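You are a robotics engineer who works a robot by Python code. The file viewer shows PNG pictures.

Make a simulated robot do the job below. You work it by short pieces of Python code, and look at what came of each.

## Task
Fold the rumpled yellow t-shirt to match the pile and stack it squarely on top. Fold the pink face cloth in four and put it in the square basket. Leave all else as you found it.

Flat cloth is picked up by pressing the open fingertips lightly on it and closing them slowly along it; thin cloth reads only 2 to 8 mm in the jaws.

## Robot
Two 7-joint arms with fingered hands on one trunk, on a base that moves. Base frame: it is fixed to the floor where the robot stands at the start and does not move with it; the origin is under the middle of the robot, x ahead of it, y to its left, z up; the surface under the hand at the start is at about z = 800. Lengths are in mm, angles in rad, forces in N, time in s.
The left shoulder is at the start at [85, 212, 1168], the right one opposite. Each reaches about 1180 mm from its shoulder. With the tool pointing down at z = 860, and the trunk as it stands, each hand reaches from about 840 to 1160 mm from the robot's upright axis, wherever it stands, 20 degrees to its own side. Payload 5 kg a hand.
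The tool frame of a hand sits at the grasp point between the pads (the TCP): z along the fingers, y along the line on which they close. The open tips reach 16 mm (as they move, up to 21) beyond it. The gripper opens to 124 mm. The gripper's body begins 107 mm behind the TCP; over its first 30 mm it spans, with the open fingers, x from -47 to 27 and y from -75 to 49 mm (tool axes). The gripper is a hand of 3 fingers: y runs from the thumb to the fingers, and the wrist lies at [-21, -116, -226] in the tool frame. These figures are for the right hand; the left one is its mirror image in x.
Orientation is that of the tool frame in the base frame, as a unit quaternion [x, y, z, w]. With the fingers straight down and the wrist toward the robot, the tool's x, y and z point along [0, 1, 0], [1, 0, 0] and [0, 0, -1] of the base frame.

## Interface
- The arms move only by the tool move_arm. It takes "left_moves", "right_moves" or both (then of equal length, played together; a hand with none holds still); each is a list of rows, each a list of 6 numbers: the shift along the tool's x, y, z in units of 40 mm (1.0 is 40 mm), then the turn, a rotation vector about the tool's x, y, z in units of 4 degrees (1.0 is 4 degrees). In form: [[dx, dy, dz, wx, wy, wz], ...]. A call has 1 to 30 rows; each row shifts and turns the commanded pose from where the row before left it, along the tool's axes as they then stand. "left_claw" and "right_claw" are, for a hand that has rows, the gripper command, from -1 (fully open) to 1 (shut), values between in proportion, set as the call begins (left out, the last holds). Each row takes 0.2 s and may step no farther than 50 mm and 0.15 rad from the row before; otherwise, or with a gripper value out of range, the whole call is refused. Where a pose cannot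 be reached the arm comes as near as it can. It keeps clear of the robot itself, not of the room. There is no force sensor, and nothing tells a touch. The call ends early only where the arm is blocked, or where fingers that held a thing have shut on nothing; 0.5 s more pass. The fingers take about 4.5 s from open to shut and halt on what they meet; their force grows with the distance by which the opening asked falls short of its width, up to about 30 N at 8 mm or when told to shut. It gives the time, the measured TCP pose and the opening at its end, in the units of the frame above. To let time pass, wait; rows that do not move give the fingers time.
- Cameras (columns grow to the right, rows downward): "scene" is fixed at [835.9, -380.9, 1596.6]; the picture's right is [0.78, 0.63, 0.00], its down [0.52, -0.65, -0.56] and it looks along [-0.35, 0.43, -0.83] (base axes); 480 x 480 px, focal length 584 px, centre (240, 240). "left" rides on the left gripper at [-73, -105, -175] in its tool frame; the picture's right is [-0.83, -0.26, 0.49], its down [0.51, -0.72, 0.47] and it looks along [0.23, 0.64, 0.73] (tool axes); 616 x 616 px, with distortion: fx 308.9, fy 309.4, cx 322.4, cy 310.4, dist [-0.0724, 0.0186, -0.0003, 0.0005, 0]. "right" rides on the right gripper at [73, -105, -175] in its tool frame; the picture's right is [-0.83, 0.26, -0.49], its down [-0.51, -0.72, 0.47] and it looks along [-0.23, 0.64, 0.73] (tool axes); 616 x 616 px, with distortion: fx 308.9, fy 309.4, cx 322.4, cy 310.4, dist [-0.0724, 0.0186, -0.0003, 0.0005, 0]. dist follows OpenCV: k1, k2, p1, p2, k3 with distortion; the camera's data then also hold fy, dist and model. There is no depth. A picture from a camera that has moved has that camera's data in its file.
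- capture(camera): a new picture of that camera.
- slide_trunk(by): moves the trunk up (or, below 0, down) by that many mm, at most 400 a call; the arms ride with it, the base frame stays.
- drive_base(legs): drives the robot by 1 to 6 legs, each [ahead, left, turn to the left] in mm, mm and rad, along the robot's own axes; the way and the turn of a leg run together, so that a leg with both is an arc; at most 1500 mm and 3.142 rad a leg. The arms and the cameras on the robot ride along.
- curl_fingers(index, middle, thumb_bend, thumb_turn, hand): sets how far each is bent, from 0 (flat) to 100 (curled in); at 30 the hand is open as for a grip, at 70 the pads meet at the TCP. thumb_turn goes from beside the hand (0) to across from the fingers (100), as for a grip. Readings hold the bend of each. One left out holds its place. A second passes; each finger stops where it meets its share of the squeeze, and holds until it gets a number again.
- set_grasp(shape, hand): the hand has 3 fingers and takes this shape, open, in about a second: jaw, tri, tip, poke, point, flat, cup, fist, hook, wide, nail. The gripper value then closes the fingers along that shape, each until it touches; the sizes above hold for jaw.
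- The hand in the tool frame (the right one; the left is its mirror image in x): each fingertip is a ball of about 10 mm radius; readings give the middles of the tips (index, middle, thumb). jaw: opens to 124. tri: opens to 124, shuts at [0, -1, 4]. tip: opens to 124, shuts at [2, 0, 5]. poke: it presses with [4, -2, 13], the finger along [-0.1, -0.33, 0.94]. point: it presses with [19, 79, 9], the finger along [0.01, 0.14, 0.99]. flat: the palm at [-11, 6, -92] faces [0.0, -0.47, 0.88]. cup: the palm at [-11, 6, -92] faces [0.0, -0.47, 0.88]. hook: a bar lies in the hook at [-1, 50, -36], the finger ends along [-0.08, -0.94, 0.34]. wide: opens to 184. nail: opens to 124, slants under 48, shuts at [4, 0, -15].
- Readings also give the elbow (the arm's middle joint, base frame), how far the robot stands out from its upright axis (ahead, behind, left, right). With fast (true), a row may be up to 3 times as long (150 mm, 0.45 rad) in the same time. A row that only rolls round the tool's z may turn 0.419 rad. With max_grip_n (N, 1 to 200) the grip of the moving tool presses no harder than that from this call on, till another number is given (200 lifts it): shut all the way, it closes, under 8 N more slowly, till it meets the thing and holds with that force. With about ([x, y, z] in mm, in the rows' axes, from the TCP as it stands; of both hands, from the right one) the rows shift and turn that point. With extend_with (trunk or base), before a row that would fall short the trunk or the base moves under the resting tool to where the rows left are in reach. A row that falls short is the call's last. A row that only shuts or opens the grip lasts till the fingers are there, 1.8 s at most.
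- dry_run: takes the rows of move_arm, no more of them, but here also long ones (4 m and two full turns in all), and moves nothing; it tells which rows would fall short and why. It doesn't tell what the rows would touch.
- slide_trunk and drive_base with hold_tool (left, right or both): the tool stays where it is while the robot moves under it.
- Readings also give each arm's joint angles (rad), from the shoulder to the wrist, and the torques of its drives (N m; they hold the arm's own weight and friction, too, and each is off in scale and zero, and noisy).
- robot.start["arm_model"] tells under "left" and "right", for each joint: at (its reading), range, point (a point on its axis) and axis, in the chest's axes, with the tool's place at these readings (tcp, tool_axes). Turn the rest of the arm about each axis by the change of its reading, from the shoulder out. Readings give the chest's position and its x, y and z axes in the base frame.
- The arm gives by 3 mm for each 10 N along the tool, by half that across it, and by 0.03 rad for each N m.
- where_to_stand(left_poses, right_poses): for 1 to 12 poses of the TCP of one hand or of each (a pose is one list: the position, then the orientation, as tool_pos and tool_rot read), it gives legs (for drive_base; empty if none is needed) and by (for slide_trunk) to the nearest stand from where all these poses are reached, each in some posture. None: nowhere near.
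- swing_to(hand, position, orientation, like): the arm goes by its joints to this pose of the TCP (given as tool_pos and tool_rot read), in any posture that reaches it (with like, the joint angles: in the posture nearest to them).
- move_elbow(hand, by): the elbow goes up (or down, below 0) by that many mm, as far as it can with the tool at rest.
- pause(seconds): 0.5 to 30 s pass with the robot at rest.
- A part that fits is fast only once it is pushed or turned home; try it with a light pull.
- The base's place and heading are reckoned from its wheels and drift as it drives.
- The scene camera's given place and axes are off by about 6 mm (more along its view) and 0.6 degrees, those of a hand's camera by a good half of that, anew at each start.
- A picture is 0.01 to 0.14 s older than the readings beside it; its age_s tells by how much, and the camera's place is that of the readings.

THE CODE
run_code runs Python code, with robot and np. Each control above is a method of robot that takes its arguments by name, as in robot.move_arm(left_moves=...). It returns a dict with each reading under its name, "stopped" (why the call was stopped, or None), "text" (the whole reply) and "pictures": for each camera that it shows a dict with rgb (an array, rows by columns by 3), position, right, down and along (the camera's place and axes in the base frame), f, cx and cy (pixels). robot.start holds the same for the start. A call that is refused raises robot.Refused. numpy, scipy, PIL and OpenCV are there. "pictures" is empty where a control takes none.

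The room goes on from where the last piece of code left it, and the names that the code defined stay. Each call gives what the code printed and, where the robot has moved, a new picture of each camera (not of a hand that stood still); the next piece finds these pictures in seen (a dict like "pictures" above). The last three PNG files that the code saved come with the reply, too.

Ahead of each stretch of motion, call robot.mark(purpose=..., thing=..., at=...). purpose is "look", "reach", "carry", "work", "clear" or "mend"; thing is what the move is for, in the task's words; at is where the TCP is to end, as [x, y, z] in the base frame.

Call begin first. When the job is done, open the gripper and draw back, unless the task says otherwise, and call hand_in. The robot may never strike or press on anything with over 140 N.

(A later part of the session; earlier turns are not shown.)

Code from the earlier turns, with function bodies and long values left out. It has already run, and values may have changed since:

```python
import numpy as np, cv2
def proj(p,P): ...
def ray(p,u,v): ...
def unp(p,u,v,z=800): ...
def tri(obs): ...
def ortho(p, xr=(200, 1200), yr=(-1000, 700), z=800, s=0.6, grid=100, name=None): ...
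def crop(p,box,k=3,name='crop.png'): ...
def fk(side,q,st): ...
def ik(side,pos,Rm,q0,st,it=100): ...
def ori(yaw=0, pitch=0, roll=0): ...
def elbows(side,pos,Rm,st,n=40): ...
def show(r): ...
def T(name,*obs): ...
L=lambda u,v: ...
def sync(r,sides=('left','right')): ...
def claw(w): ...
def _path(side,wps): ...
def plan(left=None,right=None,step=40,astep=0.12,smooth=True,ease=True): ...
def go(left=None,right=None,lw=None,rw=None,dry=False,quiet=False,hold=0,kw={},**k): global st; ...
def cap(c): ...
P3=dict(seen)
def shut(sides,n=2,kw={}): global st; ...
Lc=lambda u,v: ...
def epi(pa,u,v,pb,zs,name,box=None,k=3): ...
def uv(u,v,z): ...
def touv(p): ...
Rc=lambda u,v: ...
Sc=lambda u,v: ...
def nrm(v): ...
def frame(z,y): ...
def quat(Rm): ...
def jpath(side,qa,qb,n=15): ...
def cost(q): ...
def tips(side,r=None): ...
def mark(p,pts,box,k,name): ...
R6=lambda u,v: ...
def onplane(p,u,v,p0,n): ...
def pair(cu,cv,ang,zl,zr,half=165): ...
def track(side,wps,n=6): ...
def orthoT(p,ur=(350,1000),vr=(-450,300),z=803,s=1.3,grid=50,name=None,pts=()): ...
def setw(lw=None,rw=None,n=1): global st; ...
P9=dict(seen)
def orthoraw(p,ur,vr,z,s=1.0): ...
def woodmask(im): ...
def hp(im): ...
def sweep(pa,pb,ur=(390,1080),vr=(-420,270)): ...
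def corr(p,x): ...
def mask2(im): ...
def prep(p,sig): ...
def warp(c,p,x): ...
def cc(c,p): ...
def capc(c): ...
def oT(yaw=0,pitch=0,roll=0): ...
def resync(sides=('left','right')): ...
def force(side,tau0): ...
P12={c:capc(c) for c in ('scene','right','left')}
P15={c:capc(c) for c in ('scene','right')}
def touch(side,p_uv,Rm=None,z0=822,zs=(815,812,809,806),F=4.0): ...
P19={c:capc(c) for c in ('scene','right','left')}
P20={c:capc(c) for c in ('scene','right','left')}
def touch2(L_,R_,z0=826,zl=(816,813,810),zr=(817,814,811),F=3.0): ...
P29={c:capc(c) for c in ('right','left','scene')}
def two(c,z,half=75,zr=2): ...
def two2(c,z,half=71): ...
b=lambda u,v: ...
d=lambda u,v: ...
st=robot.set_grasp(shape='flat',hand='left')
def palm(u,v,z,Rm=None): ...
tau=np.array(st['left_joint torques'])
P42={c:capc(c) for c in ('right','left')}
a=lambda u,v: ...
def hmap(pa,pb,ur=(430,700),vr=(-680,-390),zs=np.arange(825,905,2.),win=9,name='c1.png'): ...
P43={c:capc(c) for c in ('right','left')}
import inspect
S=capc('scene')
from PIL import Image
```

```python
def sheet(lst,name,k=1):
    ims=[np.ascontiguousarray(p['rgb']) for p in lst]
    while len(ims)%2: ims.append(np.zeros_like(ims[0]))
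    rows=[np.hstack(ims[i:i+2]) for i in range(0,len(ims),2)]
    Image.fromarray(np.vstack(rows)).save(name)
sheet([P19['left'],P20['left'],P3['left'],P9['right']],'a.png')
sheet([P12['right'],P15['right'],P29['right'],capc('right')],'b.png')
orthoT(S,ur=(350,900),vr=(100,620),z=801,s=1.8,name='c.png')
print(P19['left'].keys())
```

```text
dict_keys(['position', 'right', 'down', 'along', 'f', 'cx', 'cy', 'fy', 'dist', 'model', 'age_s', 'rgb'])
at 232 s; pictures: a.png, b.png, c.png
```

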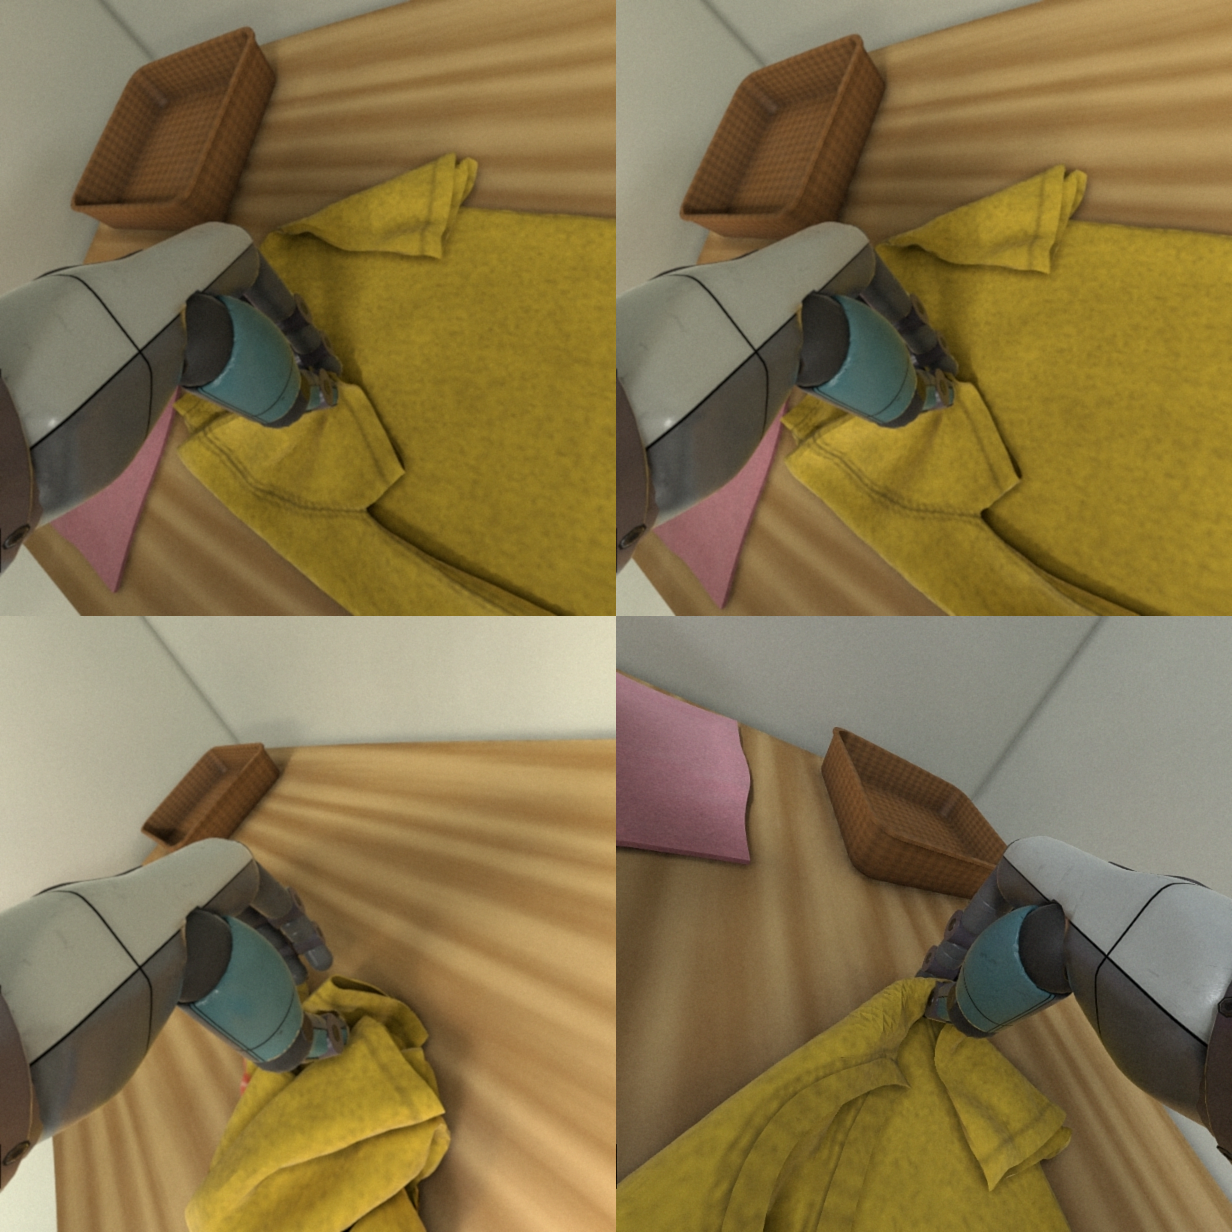

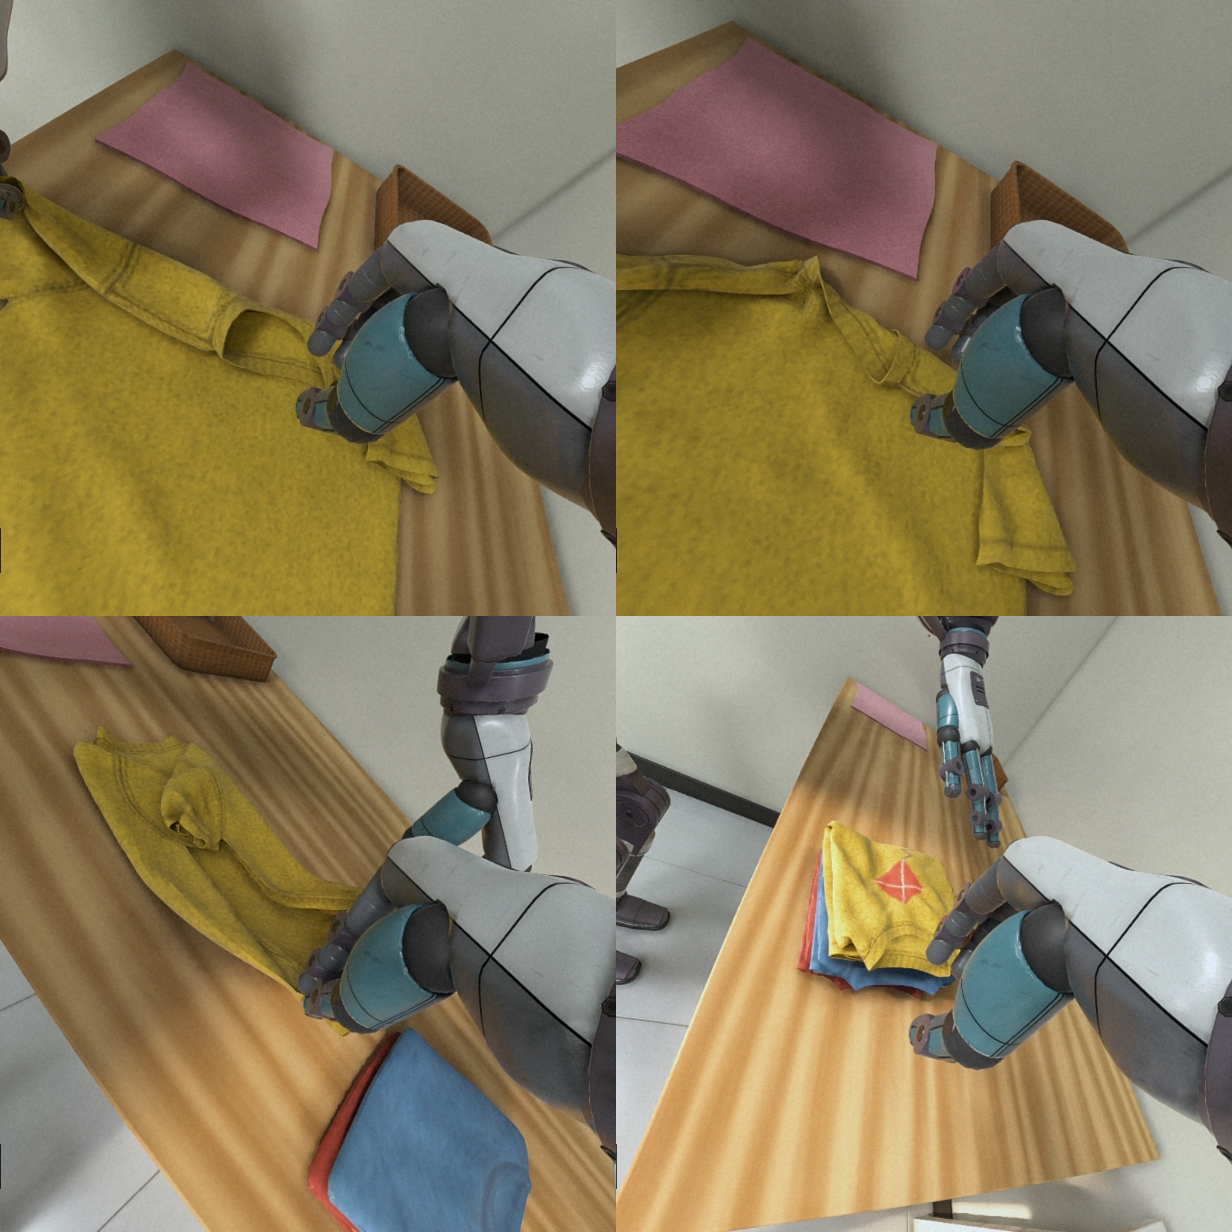

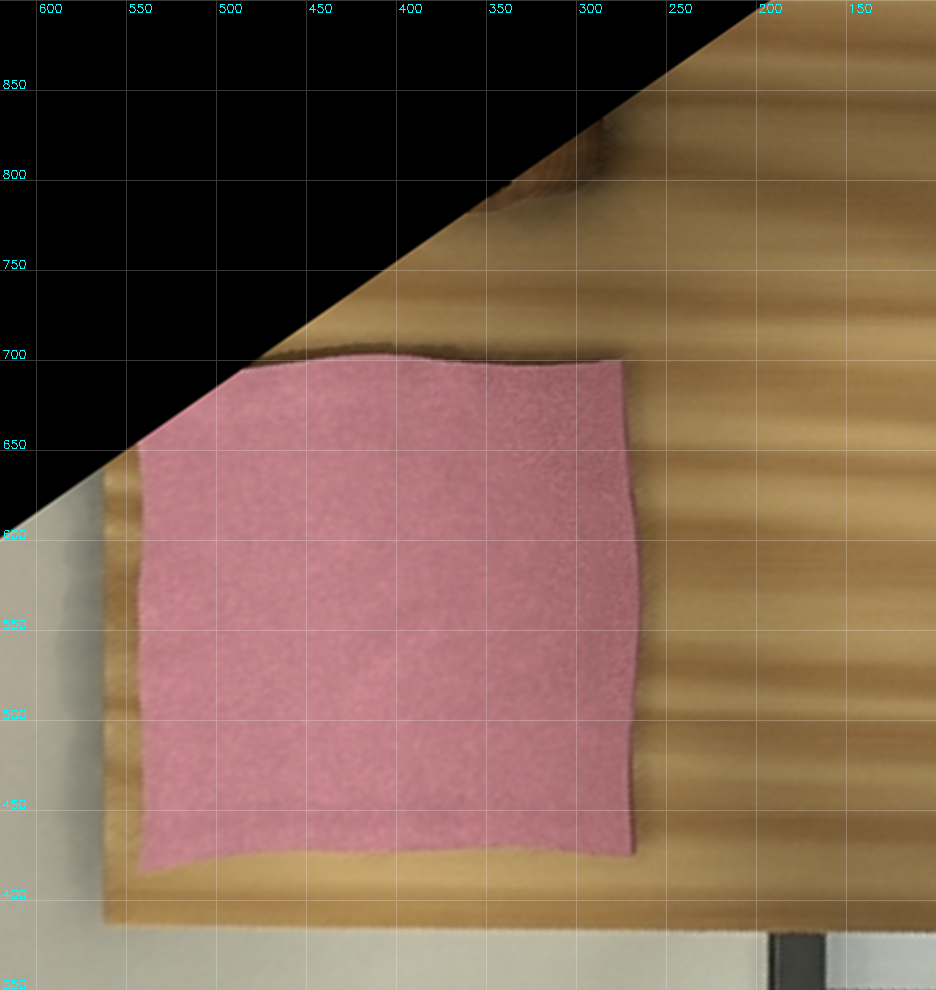

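```python
def gridcrop(p,box,k,name,g=20):
    im=cv2.resize(np.ascontiguousarray(p['rgb'][box[1]:box[3],box[0]:box[2]]),None,fx=k,fy=k,interpolation=cv2.INTER_CUBIC)
    im=np.clip(im.astype(float)*1.5,0,255).astype(np.uint8)
    ov=im.copy()
    for x in range((box[0]//g+1)*g,box[2],g):
        c=int((x-box[0]+.5)*k);cv2.line(ov,(c,0),(c,im.shape[0]),(255,255,255),1)
    for y in range((box[1]//g+1)*g,box[3],g):
        r=int((y-box[1]+.5)*k);cv2.line(ov,(0,r),(im.shape[1],r),(255,255,255),1)
    im=cv2.addWeighted(ov,.25,im,.75,0)
    for x in range((box[0]//g+1)*g,box[2],g): cv2.putText(im,str(x),(int((x-box[0]+.5)*k)+2,12),0,.4,(0,0,255),1)
    for y in range((box[1]//g+1)*g,box[3],g): cv2.putText(im,str(y),(2,int((y-box[1]+.5)*k)-2),0,.4,(0,0,255),1)
    Image.fromarray(im).save(name)
gridcrop(P19['left'],(50,10,300,250),4,'a.png')
gridcrop(P9['right'],(180,90,420,300),4,'b.png')
gridcrop(P3['left'],(120,110,300,250),5,'c.png')
for n,p in (('19',P19['left']),('9',P9['right']),('3',P3['left'])): print(n,touv(p['position']).round())
```

```text
19 [ 675.   14. 1032.]
9 [668.  59. 976.]
3 [ 767. -234. 1039.]
at 232 s; pictures: a.png, b.png, c.png
```

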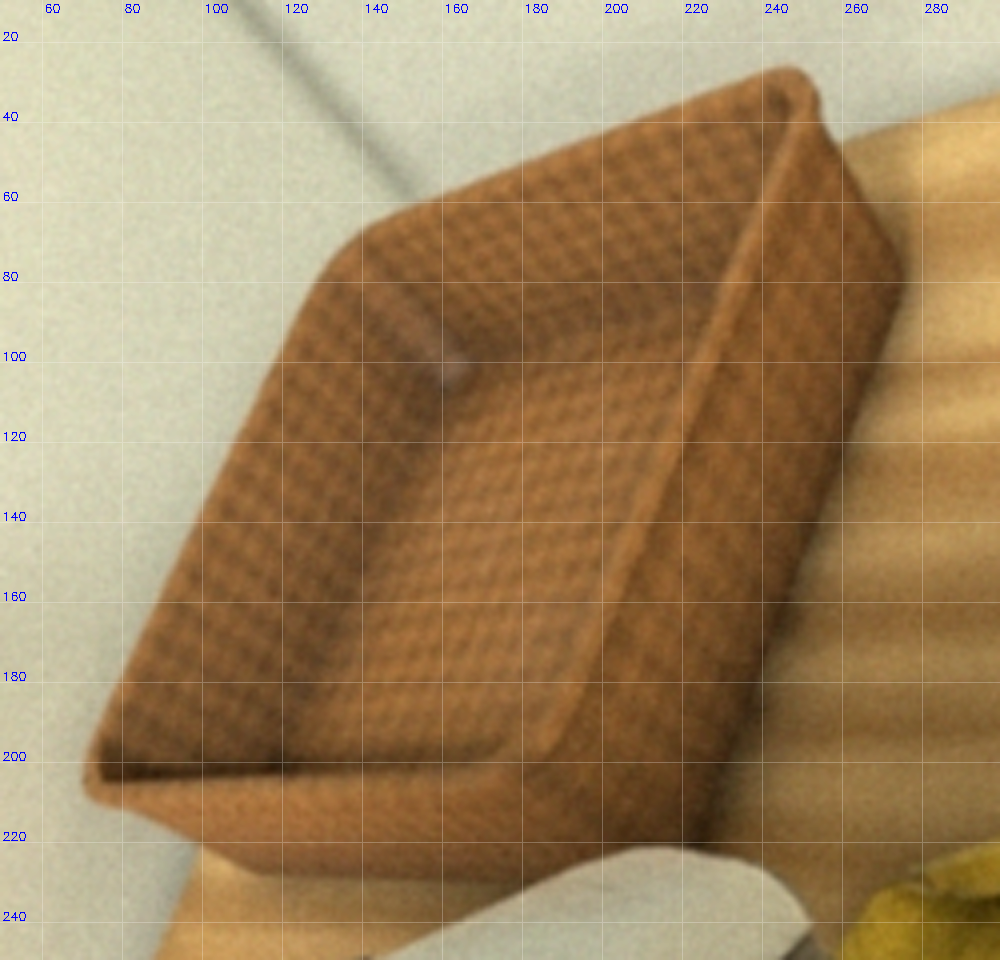

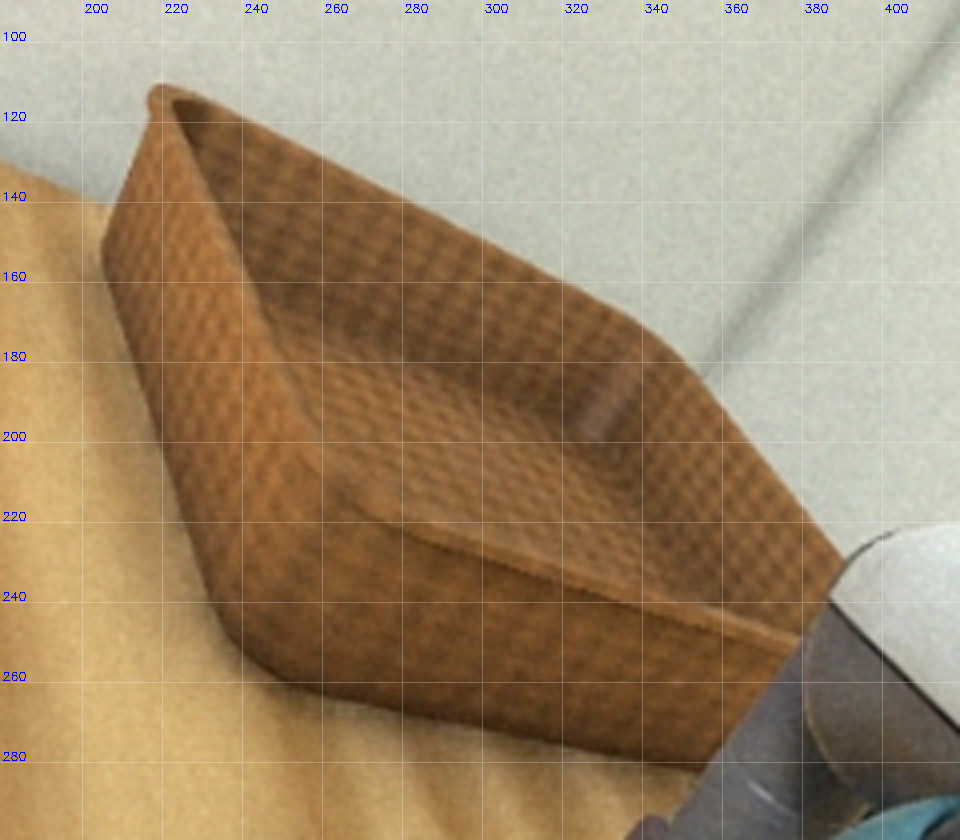

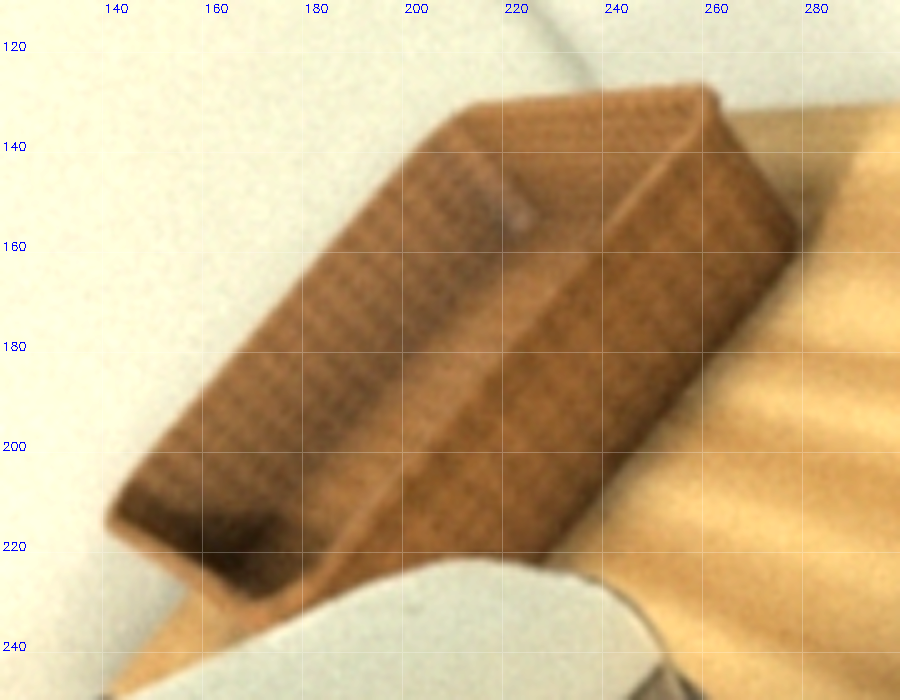

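```python
from scipy.optimize import least_squares
pa,pb,pc=P19['left'],P9['right'],P3['left']
# are the stored pictures already corrected?
for nm,obs in (('NL',[(pa,72,205),(pb,220,113),(pc,142,213)]),('FL',[(pa,137,71),(pb,342,174),(pc,212,133)]),('FR',[(pa,249,30),(pc,261,129)]),('NR',[(pa,182,200),(pb,267,215),(pc,175,231)])):
    X,e=tri(obs);print(nm,touv(X).round(),e)
rim={'L':[(pa,80,183),(pa,100,138),(pa,124,91),(pb,240,121),(pb,280,141),(pb,320,162),(pc,160,189),(pc,190,153)],
     'F':[(pa,160,61),(pa,200,45),(pa,235,32),(pb,360,193),(pb,380,220),(pc,225,131),(pc,250,129)],
     'R':[(pa,243,55),(pa,221,115),(pa,195,177),(pb,300,228),(pb,340,238),(pb,375,248),(pc,250,143),(pc,200,202)],
     'N':[(pa,90,206),(pa,130,205),(pa,165,203),(pb,228,133),(pb,245,172),(pc,155,224)]}
def res(x):
    cu,cv,a,b,th,h=x;c,s=np.cos(th),np.sin(th);out=[]
    for k,L in rim.items():
        for p,i,j in L:
            q=touv(unp(p,i,j,h));d=q[:2]-[cu,cv];e=np.array([c*d[0]+s*d[1],-s*d[0]+c*d[1]])
            out.append({'L':e[1]-b,'R':e[1]+b,'F':e[0]-a,'N':e[0]+a}[k])
    return out
r=least_squares(res,[915,400,125,125,0,880],loss='soft_l1');print(r.x.round(2),np.round(r.fun))
for p,i,j in [(pa,112,228),(pa,160,229),(pa,228,212),(pa,250,150),(pa,275,82),(pb,205,155),(pb,232,240),(pb,262,263),(pb,350,282),(pc,279,158),(pc,230,219)]:
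    print(touv(unp(p,i,j,801)).round())
```

```text
NL [797. 486. 866.] [5.1, 5.3, 0.5]
FL [1032.  510.  858.] [3.1, 3.5, 0.8]
FR [1025.  289.  859.] [0.5, 0.5]
NR [796. 273. 864.] [3.1, 3.4, 2.0]
[906.79 389.06 114.4  119.1    0.   863.96] [  0.   4.  -0. -22. -23. -28.   2.   7.   1.   0.  -1.  -3.  -9.   4.   1.   3.  -1.   0.  -7.  -3.  -1.   3.   5.   1.  -1.  -1.   3.   1.  -1.]
[797. 515. 801.]
[796. 397. 801.]
[820. 283. 801.]
[905. 284. 801.]
[1012.  285.  801.]
[805. 495. 801.]
[801. 312. 801.]
[827. 284. 801.]
[957. 280. 801.]
[1022.  292.  801.]
[875. 290. 801.]
at 232 s; pictures: none, as the robot has not moved
```

```python
BK=dict(cu=910,cv=395,h=862)
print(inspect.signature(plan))
Lw=[(uv(600,-100,960),oT(-60,0)),(uv(660,180,930),oT(-78,0)),(uv(676,282,865),oT(-85,0))]
Rw=[(uv(500,-400,990),oT(70,4)),(uv(460,60,950),oT(78,0)),(uv(450,279,868),oT(85,0))]
track('left',Lw+[(uv(676,282,812),oT(-85,0)),(uv(676,22,825),oT(-85,0)),(uv(676,145,920),oT(-85,0)),(uv(676,268,830),oT(-85,0))])
track('right',Rw+[(uv(450,279,817),oT(85,0)),(uv(450,19,830),oT(85,0)),(uv(450,142,925),oT(85,0)),(uv(450,265,835),oT(85,0))])
go(left=Lw,right=Rw,dry=True)
print(st['left_joint angles'],st['right_joint angles'])
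for s in ('left','right'): print(s,[ (j['range']) for j in robot.start['arm_model'][s]['joints']] if 'joints' in robot.start['arm_model'][s] else robot.start['arm_model'][s].keys())
```

```text
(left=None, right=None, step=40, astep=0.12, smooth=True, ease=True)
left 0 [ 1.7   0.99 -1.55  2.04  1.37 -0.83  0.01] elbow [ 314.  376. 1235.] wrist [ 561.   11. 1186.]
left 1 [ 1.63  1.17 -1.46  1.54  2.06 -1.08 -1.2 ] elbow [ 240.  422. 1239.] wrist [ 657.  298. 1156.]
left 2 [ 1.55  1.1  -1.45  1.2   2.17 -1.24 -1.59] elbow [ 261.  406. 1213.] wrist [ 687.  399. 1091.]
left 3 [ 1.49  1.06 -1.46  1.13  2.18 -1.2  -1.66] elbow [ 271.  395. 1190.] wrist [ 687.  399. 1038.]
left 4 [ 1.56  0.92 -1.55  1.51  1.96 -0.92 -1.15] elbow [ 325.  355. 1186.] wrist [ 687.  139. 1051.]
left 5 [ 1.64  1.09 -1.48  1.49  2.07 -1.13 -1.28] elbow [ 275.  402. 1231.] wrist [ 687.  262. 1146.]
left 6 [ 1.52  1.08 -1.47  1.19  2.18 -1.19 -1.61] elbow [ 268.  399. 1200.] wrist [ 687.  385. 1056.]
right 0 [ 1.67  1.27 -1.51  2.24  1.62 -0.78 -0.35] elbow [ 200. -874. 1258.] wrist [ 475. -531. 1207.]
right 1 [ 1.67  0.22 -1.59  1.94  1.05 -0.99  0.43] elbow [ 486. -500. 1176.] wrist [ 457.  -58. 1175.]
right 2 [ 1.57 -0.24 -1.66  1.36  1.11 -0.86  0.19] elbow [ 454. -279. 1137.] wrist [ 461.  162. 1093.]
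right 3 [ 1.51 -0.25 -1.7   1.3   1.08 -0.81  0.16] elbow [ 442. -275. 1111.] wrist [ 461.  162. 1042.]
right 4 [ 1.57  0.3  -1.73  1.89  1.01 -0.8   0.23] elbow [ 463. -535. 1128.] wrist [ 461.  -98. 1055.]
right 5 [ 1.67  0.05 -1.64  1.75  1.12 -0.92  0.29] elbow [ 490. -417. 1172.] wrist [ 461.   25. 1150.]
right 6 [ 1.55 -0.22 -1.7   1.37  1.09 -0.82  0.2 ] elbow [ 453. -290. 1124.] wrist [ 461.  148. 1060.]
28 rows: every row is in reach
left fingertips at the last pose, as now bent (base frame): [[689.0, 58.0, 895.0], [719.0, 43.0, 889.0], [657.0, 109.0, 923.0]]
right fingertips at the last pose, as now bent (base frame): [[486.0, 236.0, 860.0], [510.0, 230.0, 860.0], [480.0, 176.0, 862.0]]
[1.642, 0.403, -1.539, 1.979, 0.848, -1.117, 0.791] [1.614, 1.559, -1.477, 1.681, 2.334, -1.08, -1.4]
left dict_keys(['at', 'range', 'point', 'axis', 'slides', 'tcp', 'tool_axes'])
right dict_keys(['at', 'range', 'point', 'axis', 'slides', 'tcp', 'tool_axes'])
at 232 s; pictures: scene
```

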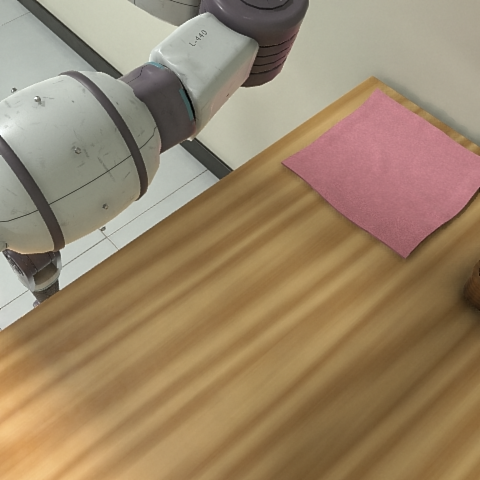

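```python
print(robot.start['arm_model']['left']['range'])
robot.mark(purpose='reach',thing='pink face cloth',at=[float(x) for x in uv(676,284,812)])
st=robot.set_grasp(shape='jaw',hand='left')
sync(st,['left'])
print(touv(st['left_tool_pos']).round(),st['left_gripper_width'])
Lw=[(uv(600,-100,960),oT(-60,0)),(uv(660,180,925),oT(-76,0)),(uv(676,283,850),oT(-80,0))]
Rw=[(uv(500,-400,990),oT(70,4)),(uv(460,60,945),oT(78,0)),(uv(450,279,854),oT(85,0))]
go(left=Lw,right=Rw,lw=36,rw=36)
P44={c:capc(c) for c in ('scene','left','right')}
orthoT(P44['right'],ur=(370,780),vr=(180,600),z=806,s=2,name='a.png')
orthoT(P44['left'],ur=(370,780),vr=(180,600),z=802,s=2,name='b.png')
print(st['left_fingertips'],st['right_fingertips'])
```

```text
[[-1.15192, 2.96706], [-0.40143, 2.56563], [-2.56563, 2.56563], [0.03491, 2.51327], [-2.86234, 2.86234], [-2.00713, 2.00713], [-3.00197, 3.00197]]
[ 558. -394.  949.] 118.5
left err [-3.3  0.9 -2.4] [-0.1  0.2  0.4]
right err [-0.4 -0.5 -2.2] [-0.3 -0.2  0. ]
left pos [708.0, 177.2, 847.6] z [-0. -0. -1.] y [ 0.03 -1.    0.  ] w 34.3 elb [311.0, 367.1, 1205.2] q [ 1.5   1.12 -1.42  1.22  2.16 -1.17 -1.53]
right pos [487.0, 206.4, 851.8] z [ 0. -0. -1.] y [ 0.24  0.97 -0.  ] w 35.6 elb [395.0, -344.0, 1111.1] q [ 1.51 -0.24 -1.63  1.34  1.06 -0.89  0.16]
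stopped None clock 239.5 chest [-22.9, -215.3, 1309.5] base [-58.9, -209.9, -0.151]
[[-7.3, 28.0, 5.0], [16.5, 26.2, 4.7], [0.2, -28.4, 4.2]] [[8.1, 27.9, 5.8], [-15.1, 28.0, 5.8], [-0.3, -29.0, 4.1]]
at 239 s; pictures: scene, right, left, a.png, b.png
```

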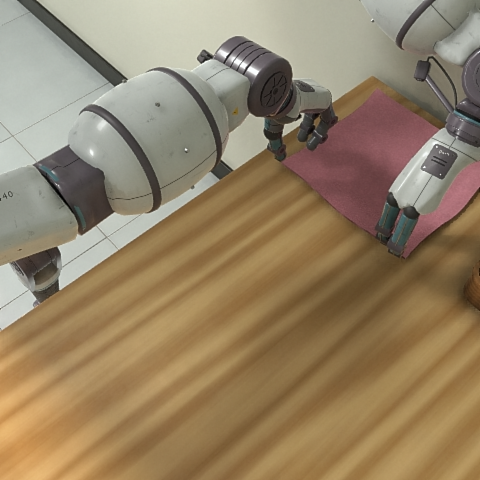

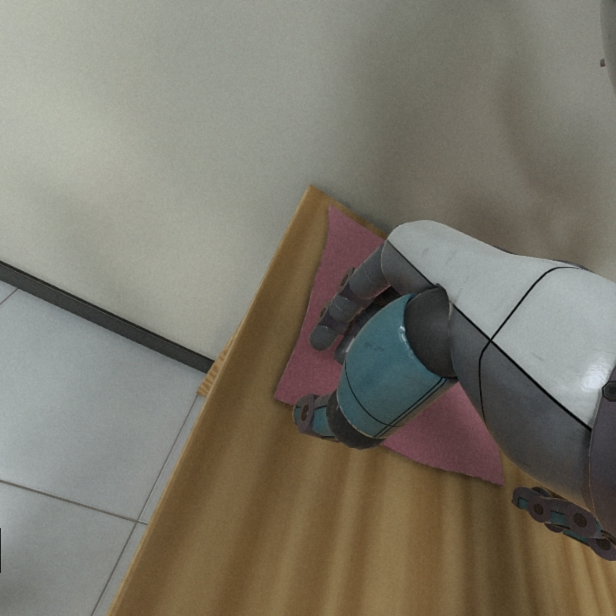

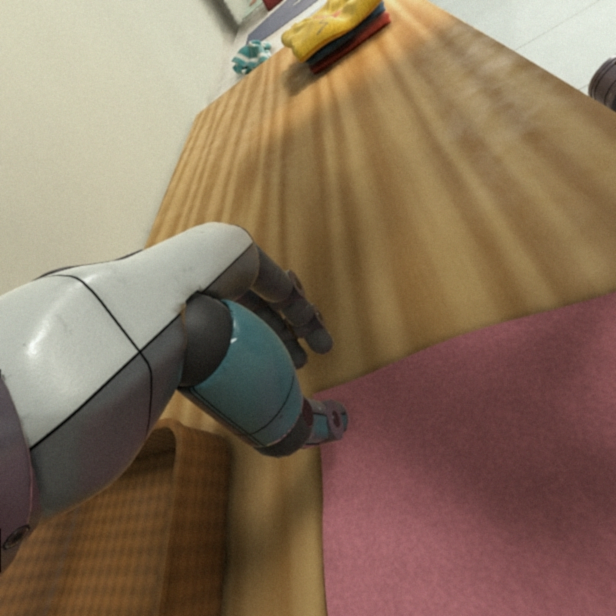

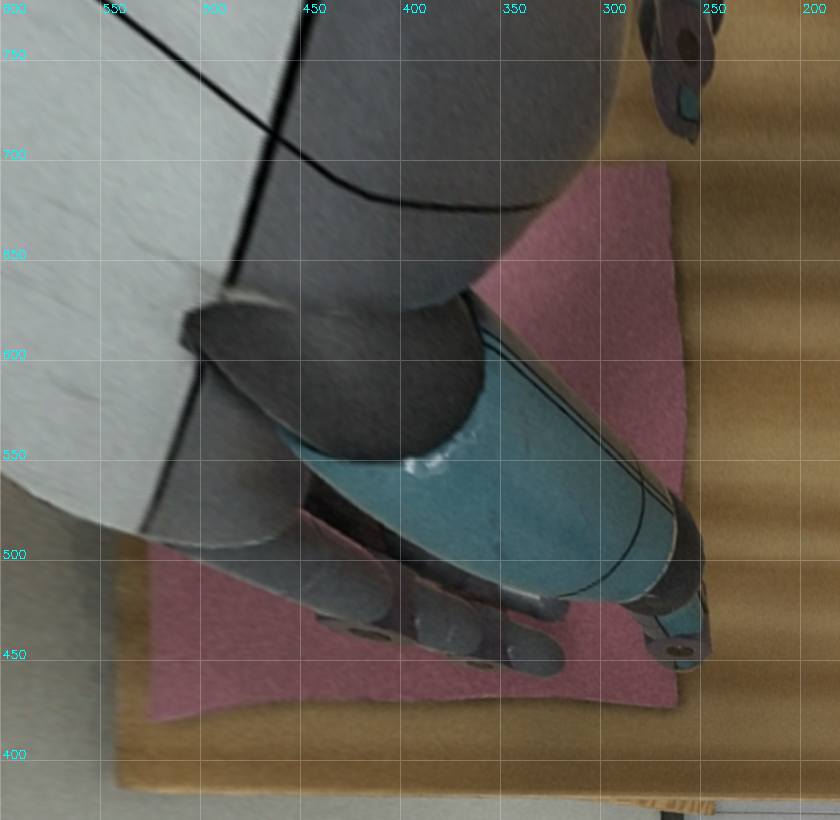

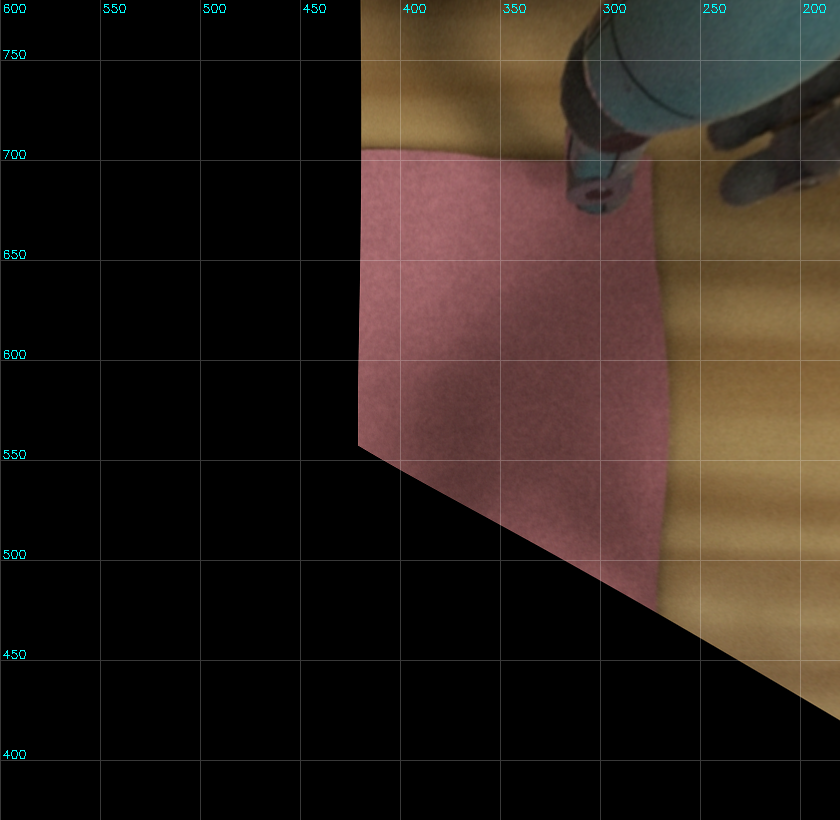

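```python
robot.mark(purpose='reach',thing='pink face cloth',at=[float(x) for x in uv(679,287,812)])
go(left=[(uv(679,287,829),oT(-83,0))],right=[(uv(450,278,830),oT(87,0))],quiet=True)
touch2((679,287),(450,278),zl=(818,815,812,810),zr=(820,817,814,811))
P45={c:capc(c) for c in ('scene','left','right')}
print(touv(tips('left')[0]).round(),touv(tips('left')[1]).round(),touv(tips('left')[2]).round())
print(touv(tips('right')[0]).round(),touv(tips('right')[1]).round(),touv(tips('right')[2]).round())
```

```text
left 818 [675.9 287.5 816.7] 0.6 [ 1.  -0.5  0.9]
right 820 [450.8 277.  817.9] 0.3 [0.4 0.7 0.9]
left 815 [675.8 287.4 815.3] 2.2 [ 0.4 -0.4  5.7]
right 817 [450.5 277.3 816.6] 2.0 [1.5 0.  4.7]
[672. 259. 810.] [696. 264. 811.] [672. 316. 811.]
[444. 305. 812.] [467. 303. 811.] [449. 248. 812.]
at 242 s; pictures: scene, right, left
```

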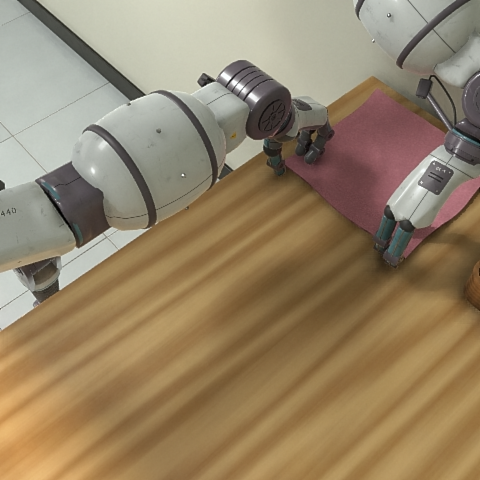

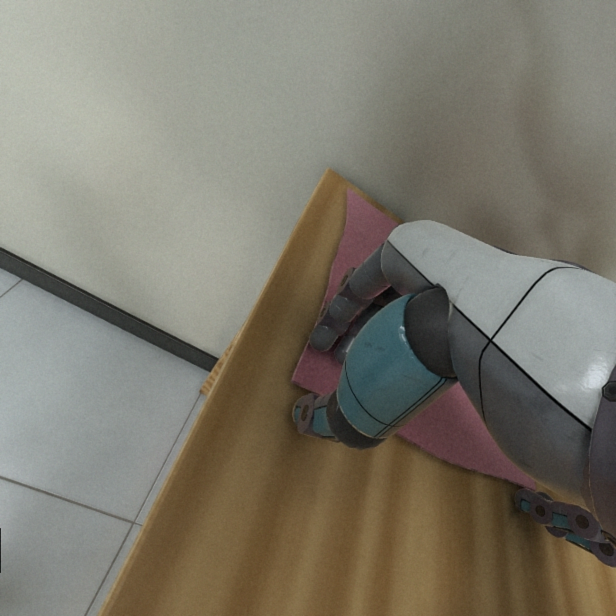

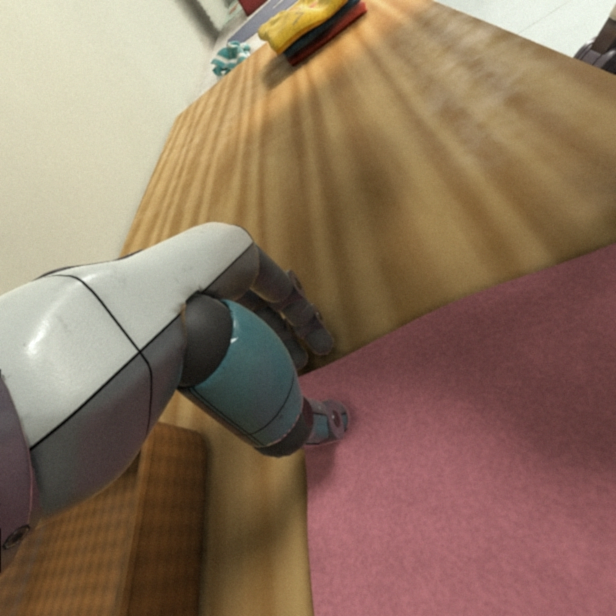

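```python
robot.mark(purpose='work',thing='pink face cloth',at=[float(x) for x in uv(679,247,836)])
go(left=[uv(679,287,814.5)],right=[uv(450,278,816.5)],lw=0,rw=0,hold=8,quiet=True)
print(st['left_gripper_width'],st['right_gripper_width'],st['left_fingertips'],st['right_fingertips'])
go(left=[uv(679,280,832),uv(679,247,838)],right=[uv(450,271,834),uv(450,238,840)],step=15)
P46={c:capc(c) for c in ('scene','left','right')}
crop(P46['scene'],(240,60,480,300),4,'a.png')
```

```text
0.0 0.0 [[-9.3, 3.8, 5.1], [14.1, 0.2, 3.4], [-0.8, -17.7, 3.6]] [[10.0, 4.4, 5.2], [-17.0, 6.1, 4.6], [-1.7, -9.8, 4.3]]
left err [-2.5  0.7 -2.4] [0.  0.2 0.4]
right err [-0.2 -1.8 -2.1] [-0.1 -0.2 -0. ]
left pos [706.3, 140.9, 835.6] z [-0.  0. -1.] y [-0.02 -1.    0.  ] w 0.0 elb [321.8, 355.8, 1199.0] q [ 1.5   1.08 -1.44  1.25  2.14 -1.15 -1.52]
right pos [480.9, 164.6, 837.9] z [ 0. -0. -1.] y [ 0.2   0.98 -0.  ] w 0.0 elb [388.2, -385.9, 1085.2] q [ 1.45 -0.15 -1.59  1.44  1.03 -0.92  0.09]
stopped None clock 248.2 chest [-23.0, -215.1, 1310.1] base [-58.8, -209.9, -0.151]
at 248 s; pictures: scene, right, left, a.png
```

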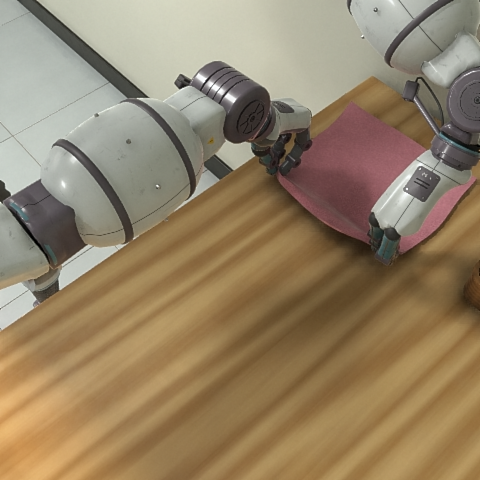

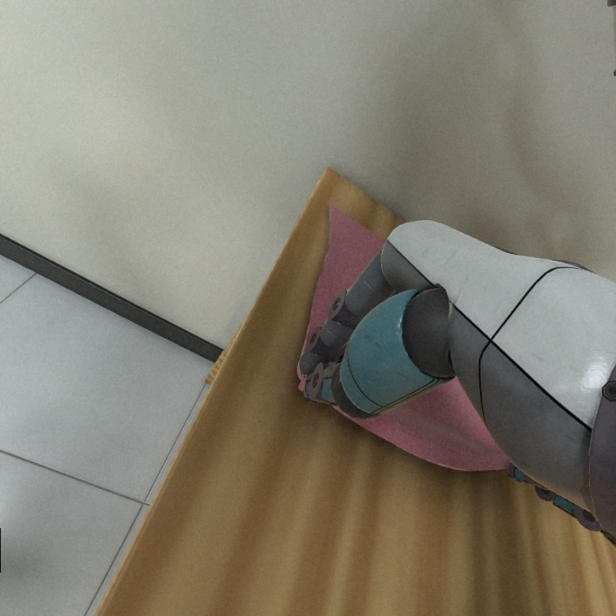

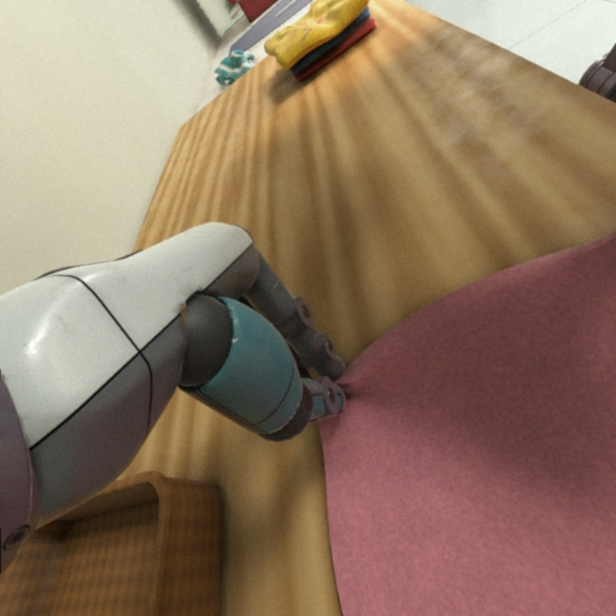

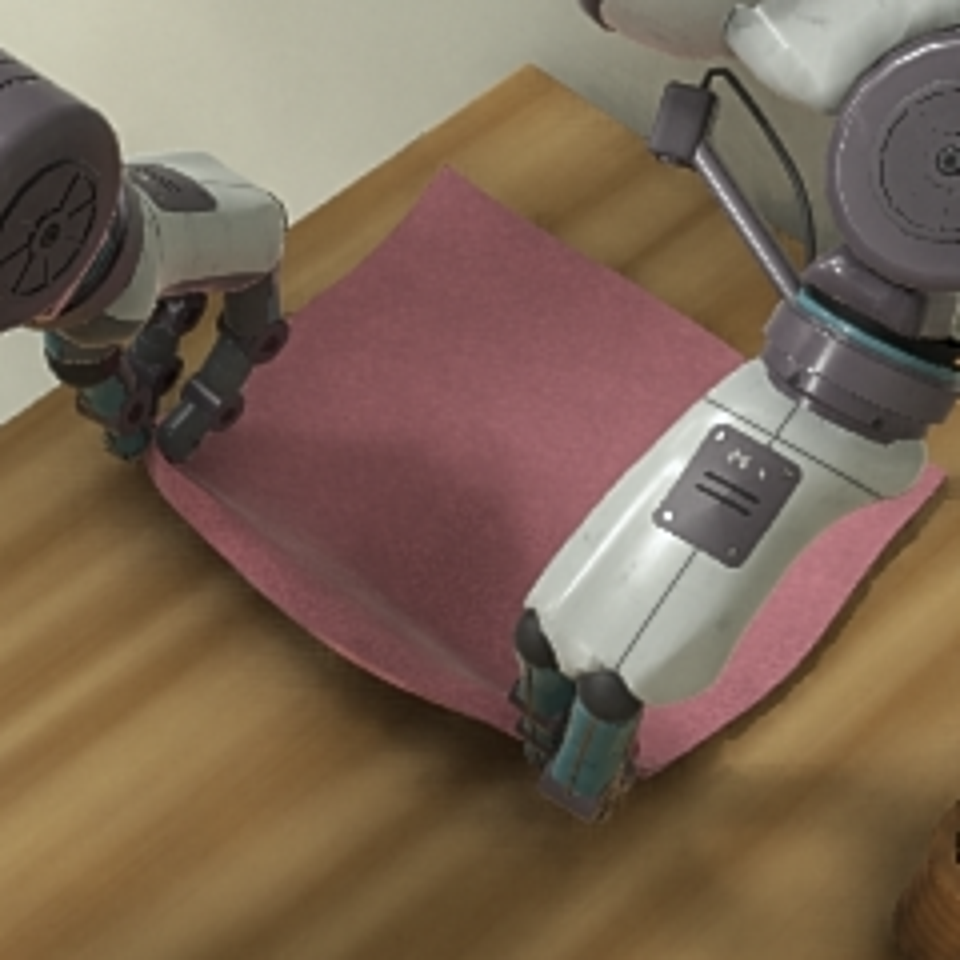

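```python
robot.mark(purpose='work',thing='pink face cloth',at=[float(x) for x in uv(684,47,832)])
go(left=[uv(684,47,832)],right=[uv(453,38,834)],step=28)
P47={c:capc(c) for c in ('scene','left','right')}
orthoT(P47['scene'],ur=(370,780),vr=(-30,390),z=802,s=2,name='a.png')
orthoT(P47['right'],ur=(370,780),vr=(-30,390),z=802,s=2,name='b.png')
print(st['left_fingertips'],st['right_fingertips'])
```

```text
left err [-1.6  0.3 -1.3] [-0.1 -0.1  0.5]
right err [-0.3 -1.  -2.1] [-0.  -0.2  0.1]
left pos [681.5, -57.9, 830.7] z [ 0. -0. -1.] y [-0.02 -1.    0.  ] w 0.0 elb [365.9, 311.0, 1186.7] q [ 1.54  0.95 -1.52  1.49  1.97 -0.93 -1.15]
right pos [453.2, -32.7, 831.9] z [ 0. -0. -1.] y [0.2  0.98 0.  ] w 0.0 elb [358.1, -583.0, 1081.9] q [ 1.44  0.27 -1.6   1.85  1.02 -0.91  0.09]
stopped None clock 250.5 chest [-23.3, -215.0, 1311.1] base [-58.8, -209.9, -0.151]
[[-9.3, 3.8, 5.1], [14.1, 0.2, 3.4], [-0.8, -17.7, 3.6]] [[9.3, 5.3, 5.8], [-17.0, 6.1, 4.6], [-2.2, -9.5, 3.7]]
at 250 s; pictures: scene, right, left, a.png, b.png
```

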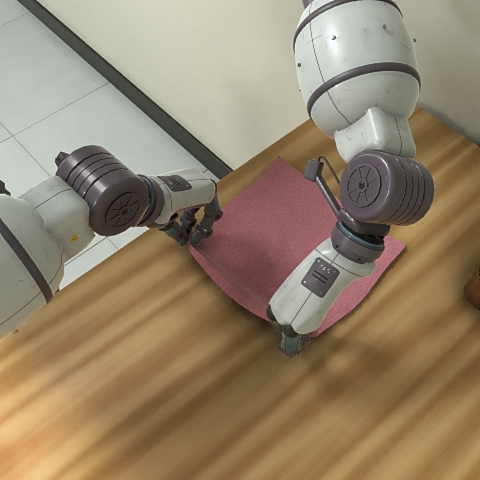

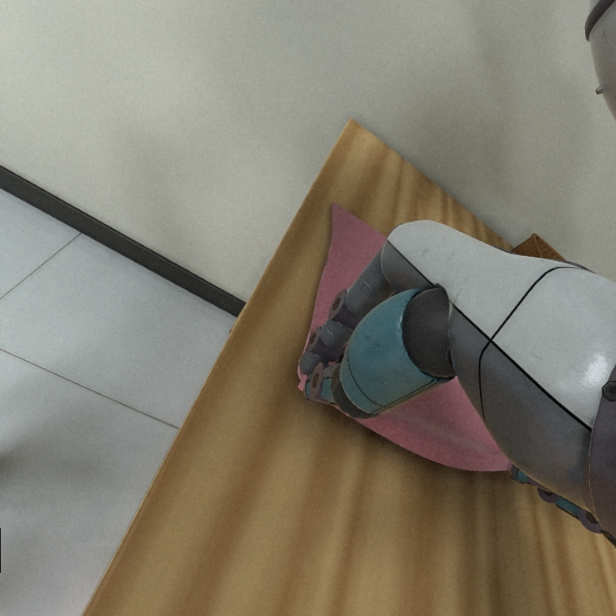

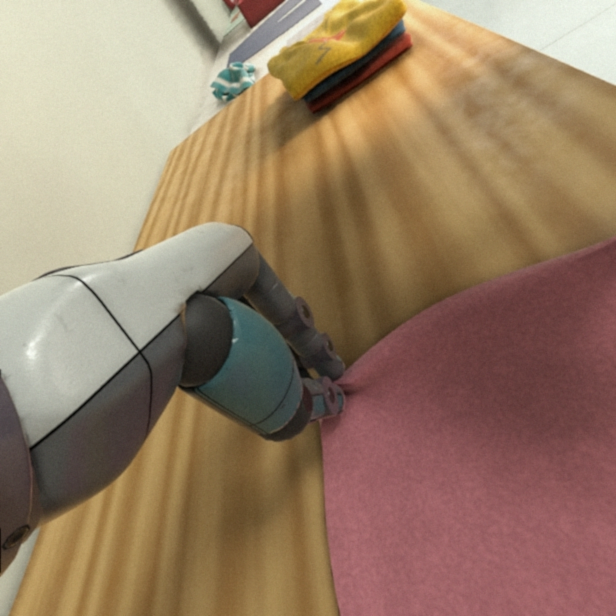

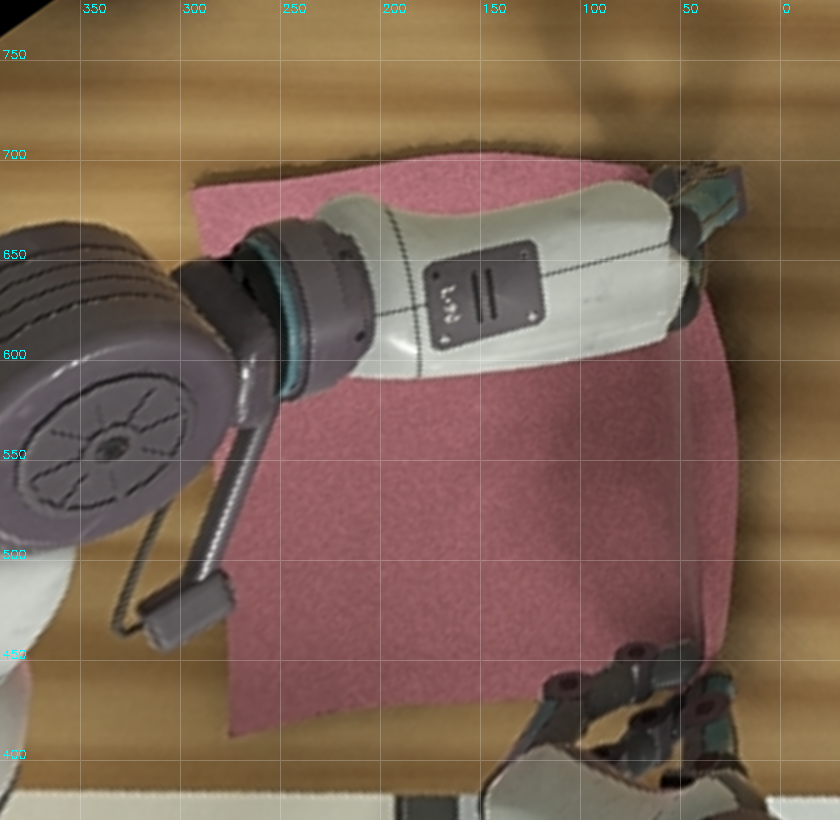

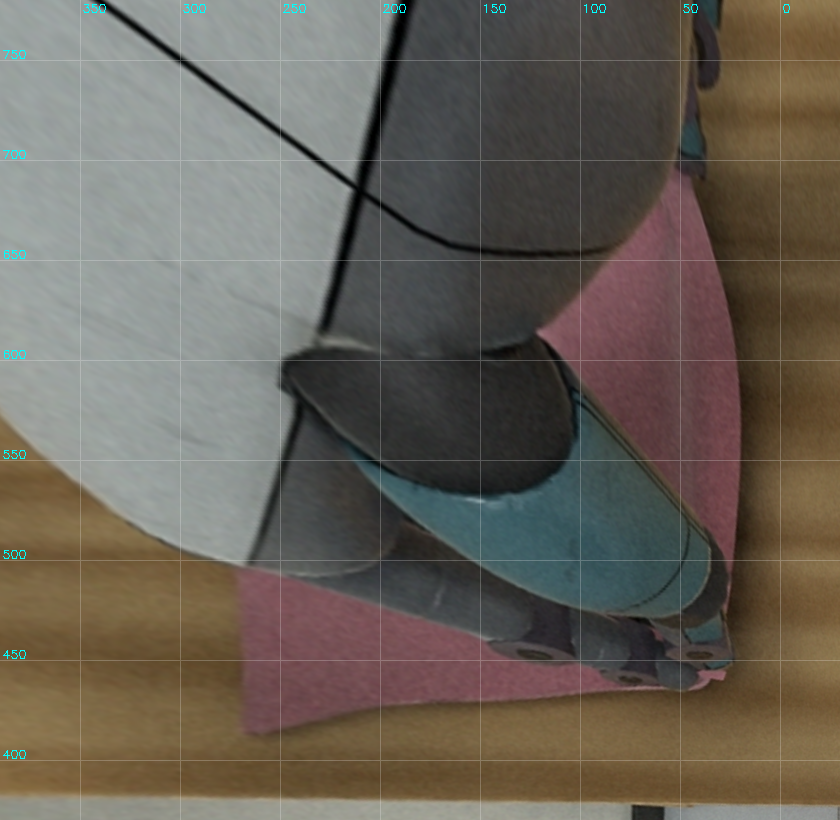

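```python
robot.mark(purpose='work',thing='pink face cloth',at=[float(x) for x in uv(668,268,832)])
Lw=[(uv(680,100,872),oT(-83,0)),(uv(675,160,912),oT(-85,3)),(uv(671,212,886),oT(-86,7)),(uv(669,243,856),oT(-86,10))]
Rw=[(uv(449,86,874),oT(88,0)),(uv(444,141,914),oT(90,-3)),(uv(440,191,888),oT(91,-7)),(uv(438,221,858),oT(92,-10))]
go(left=Lw,right=Rw,step=22)
P48={c:capc(c) for c in ('scene','left','right')}
orthoT(P48['scene'],ur=(370,780),vr=(-30,390),z=802,s=2,name='a.png')
orthoT(P48['right'],ur=(370,780),vr=(-30,390),z=802,s=2,name='b.png')
orthoT(P48['left'],ur=(370,780),vr=(-30,390),z=802,s=2,name='c.png')
```

```text
left err [-3.2  0.6 -2.2] [-0.4  0.1  0.5]
right err [-0.6 -0.6 -2.8] [ 0.  -0.   0.1]
left pos [695.1, 138.4, 853.8] z [-0.01 -0.18 -0.98] y [-0.07 -0.98  0.18] w 0.0 elb [313.0, 361.1, 1192.1] q [ 1.44  1.1  -1.37  1.2   2.33 -1.24 -1.69]
right pos [466.1, 150.8, 855.2] z [-0.02 -0.17 -0.98] y [ 0.11  0.98 -0.17] w 0.0 elb [402.0, -361.0, 1123.0] q [ 1.53 -0.21 -1.62  1.41  1.17 -1.07  0.02]
stopped None clock 253.4 chest [-23.2, -215.3, 1310.7] base [-58.8, -209.9, -0.151]
at 253 s; pictures: scene, right, left, a.png, b.png, c.png
```

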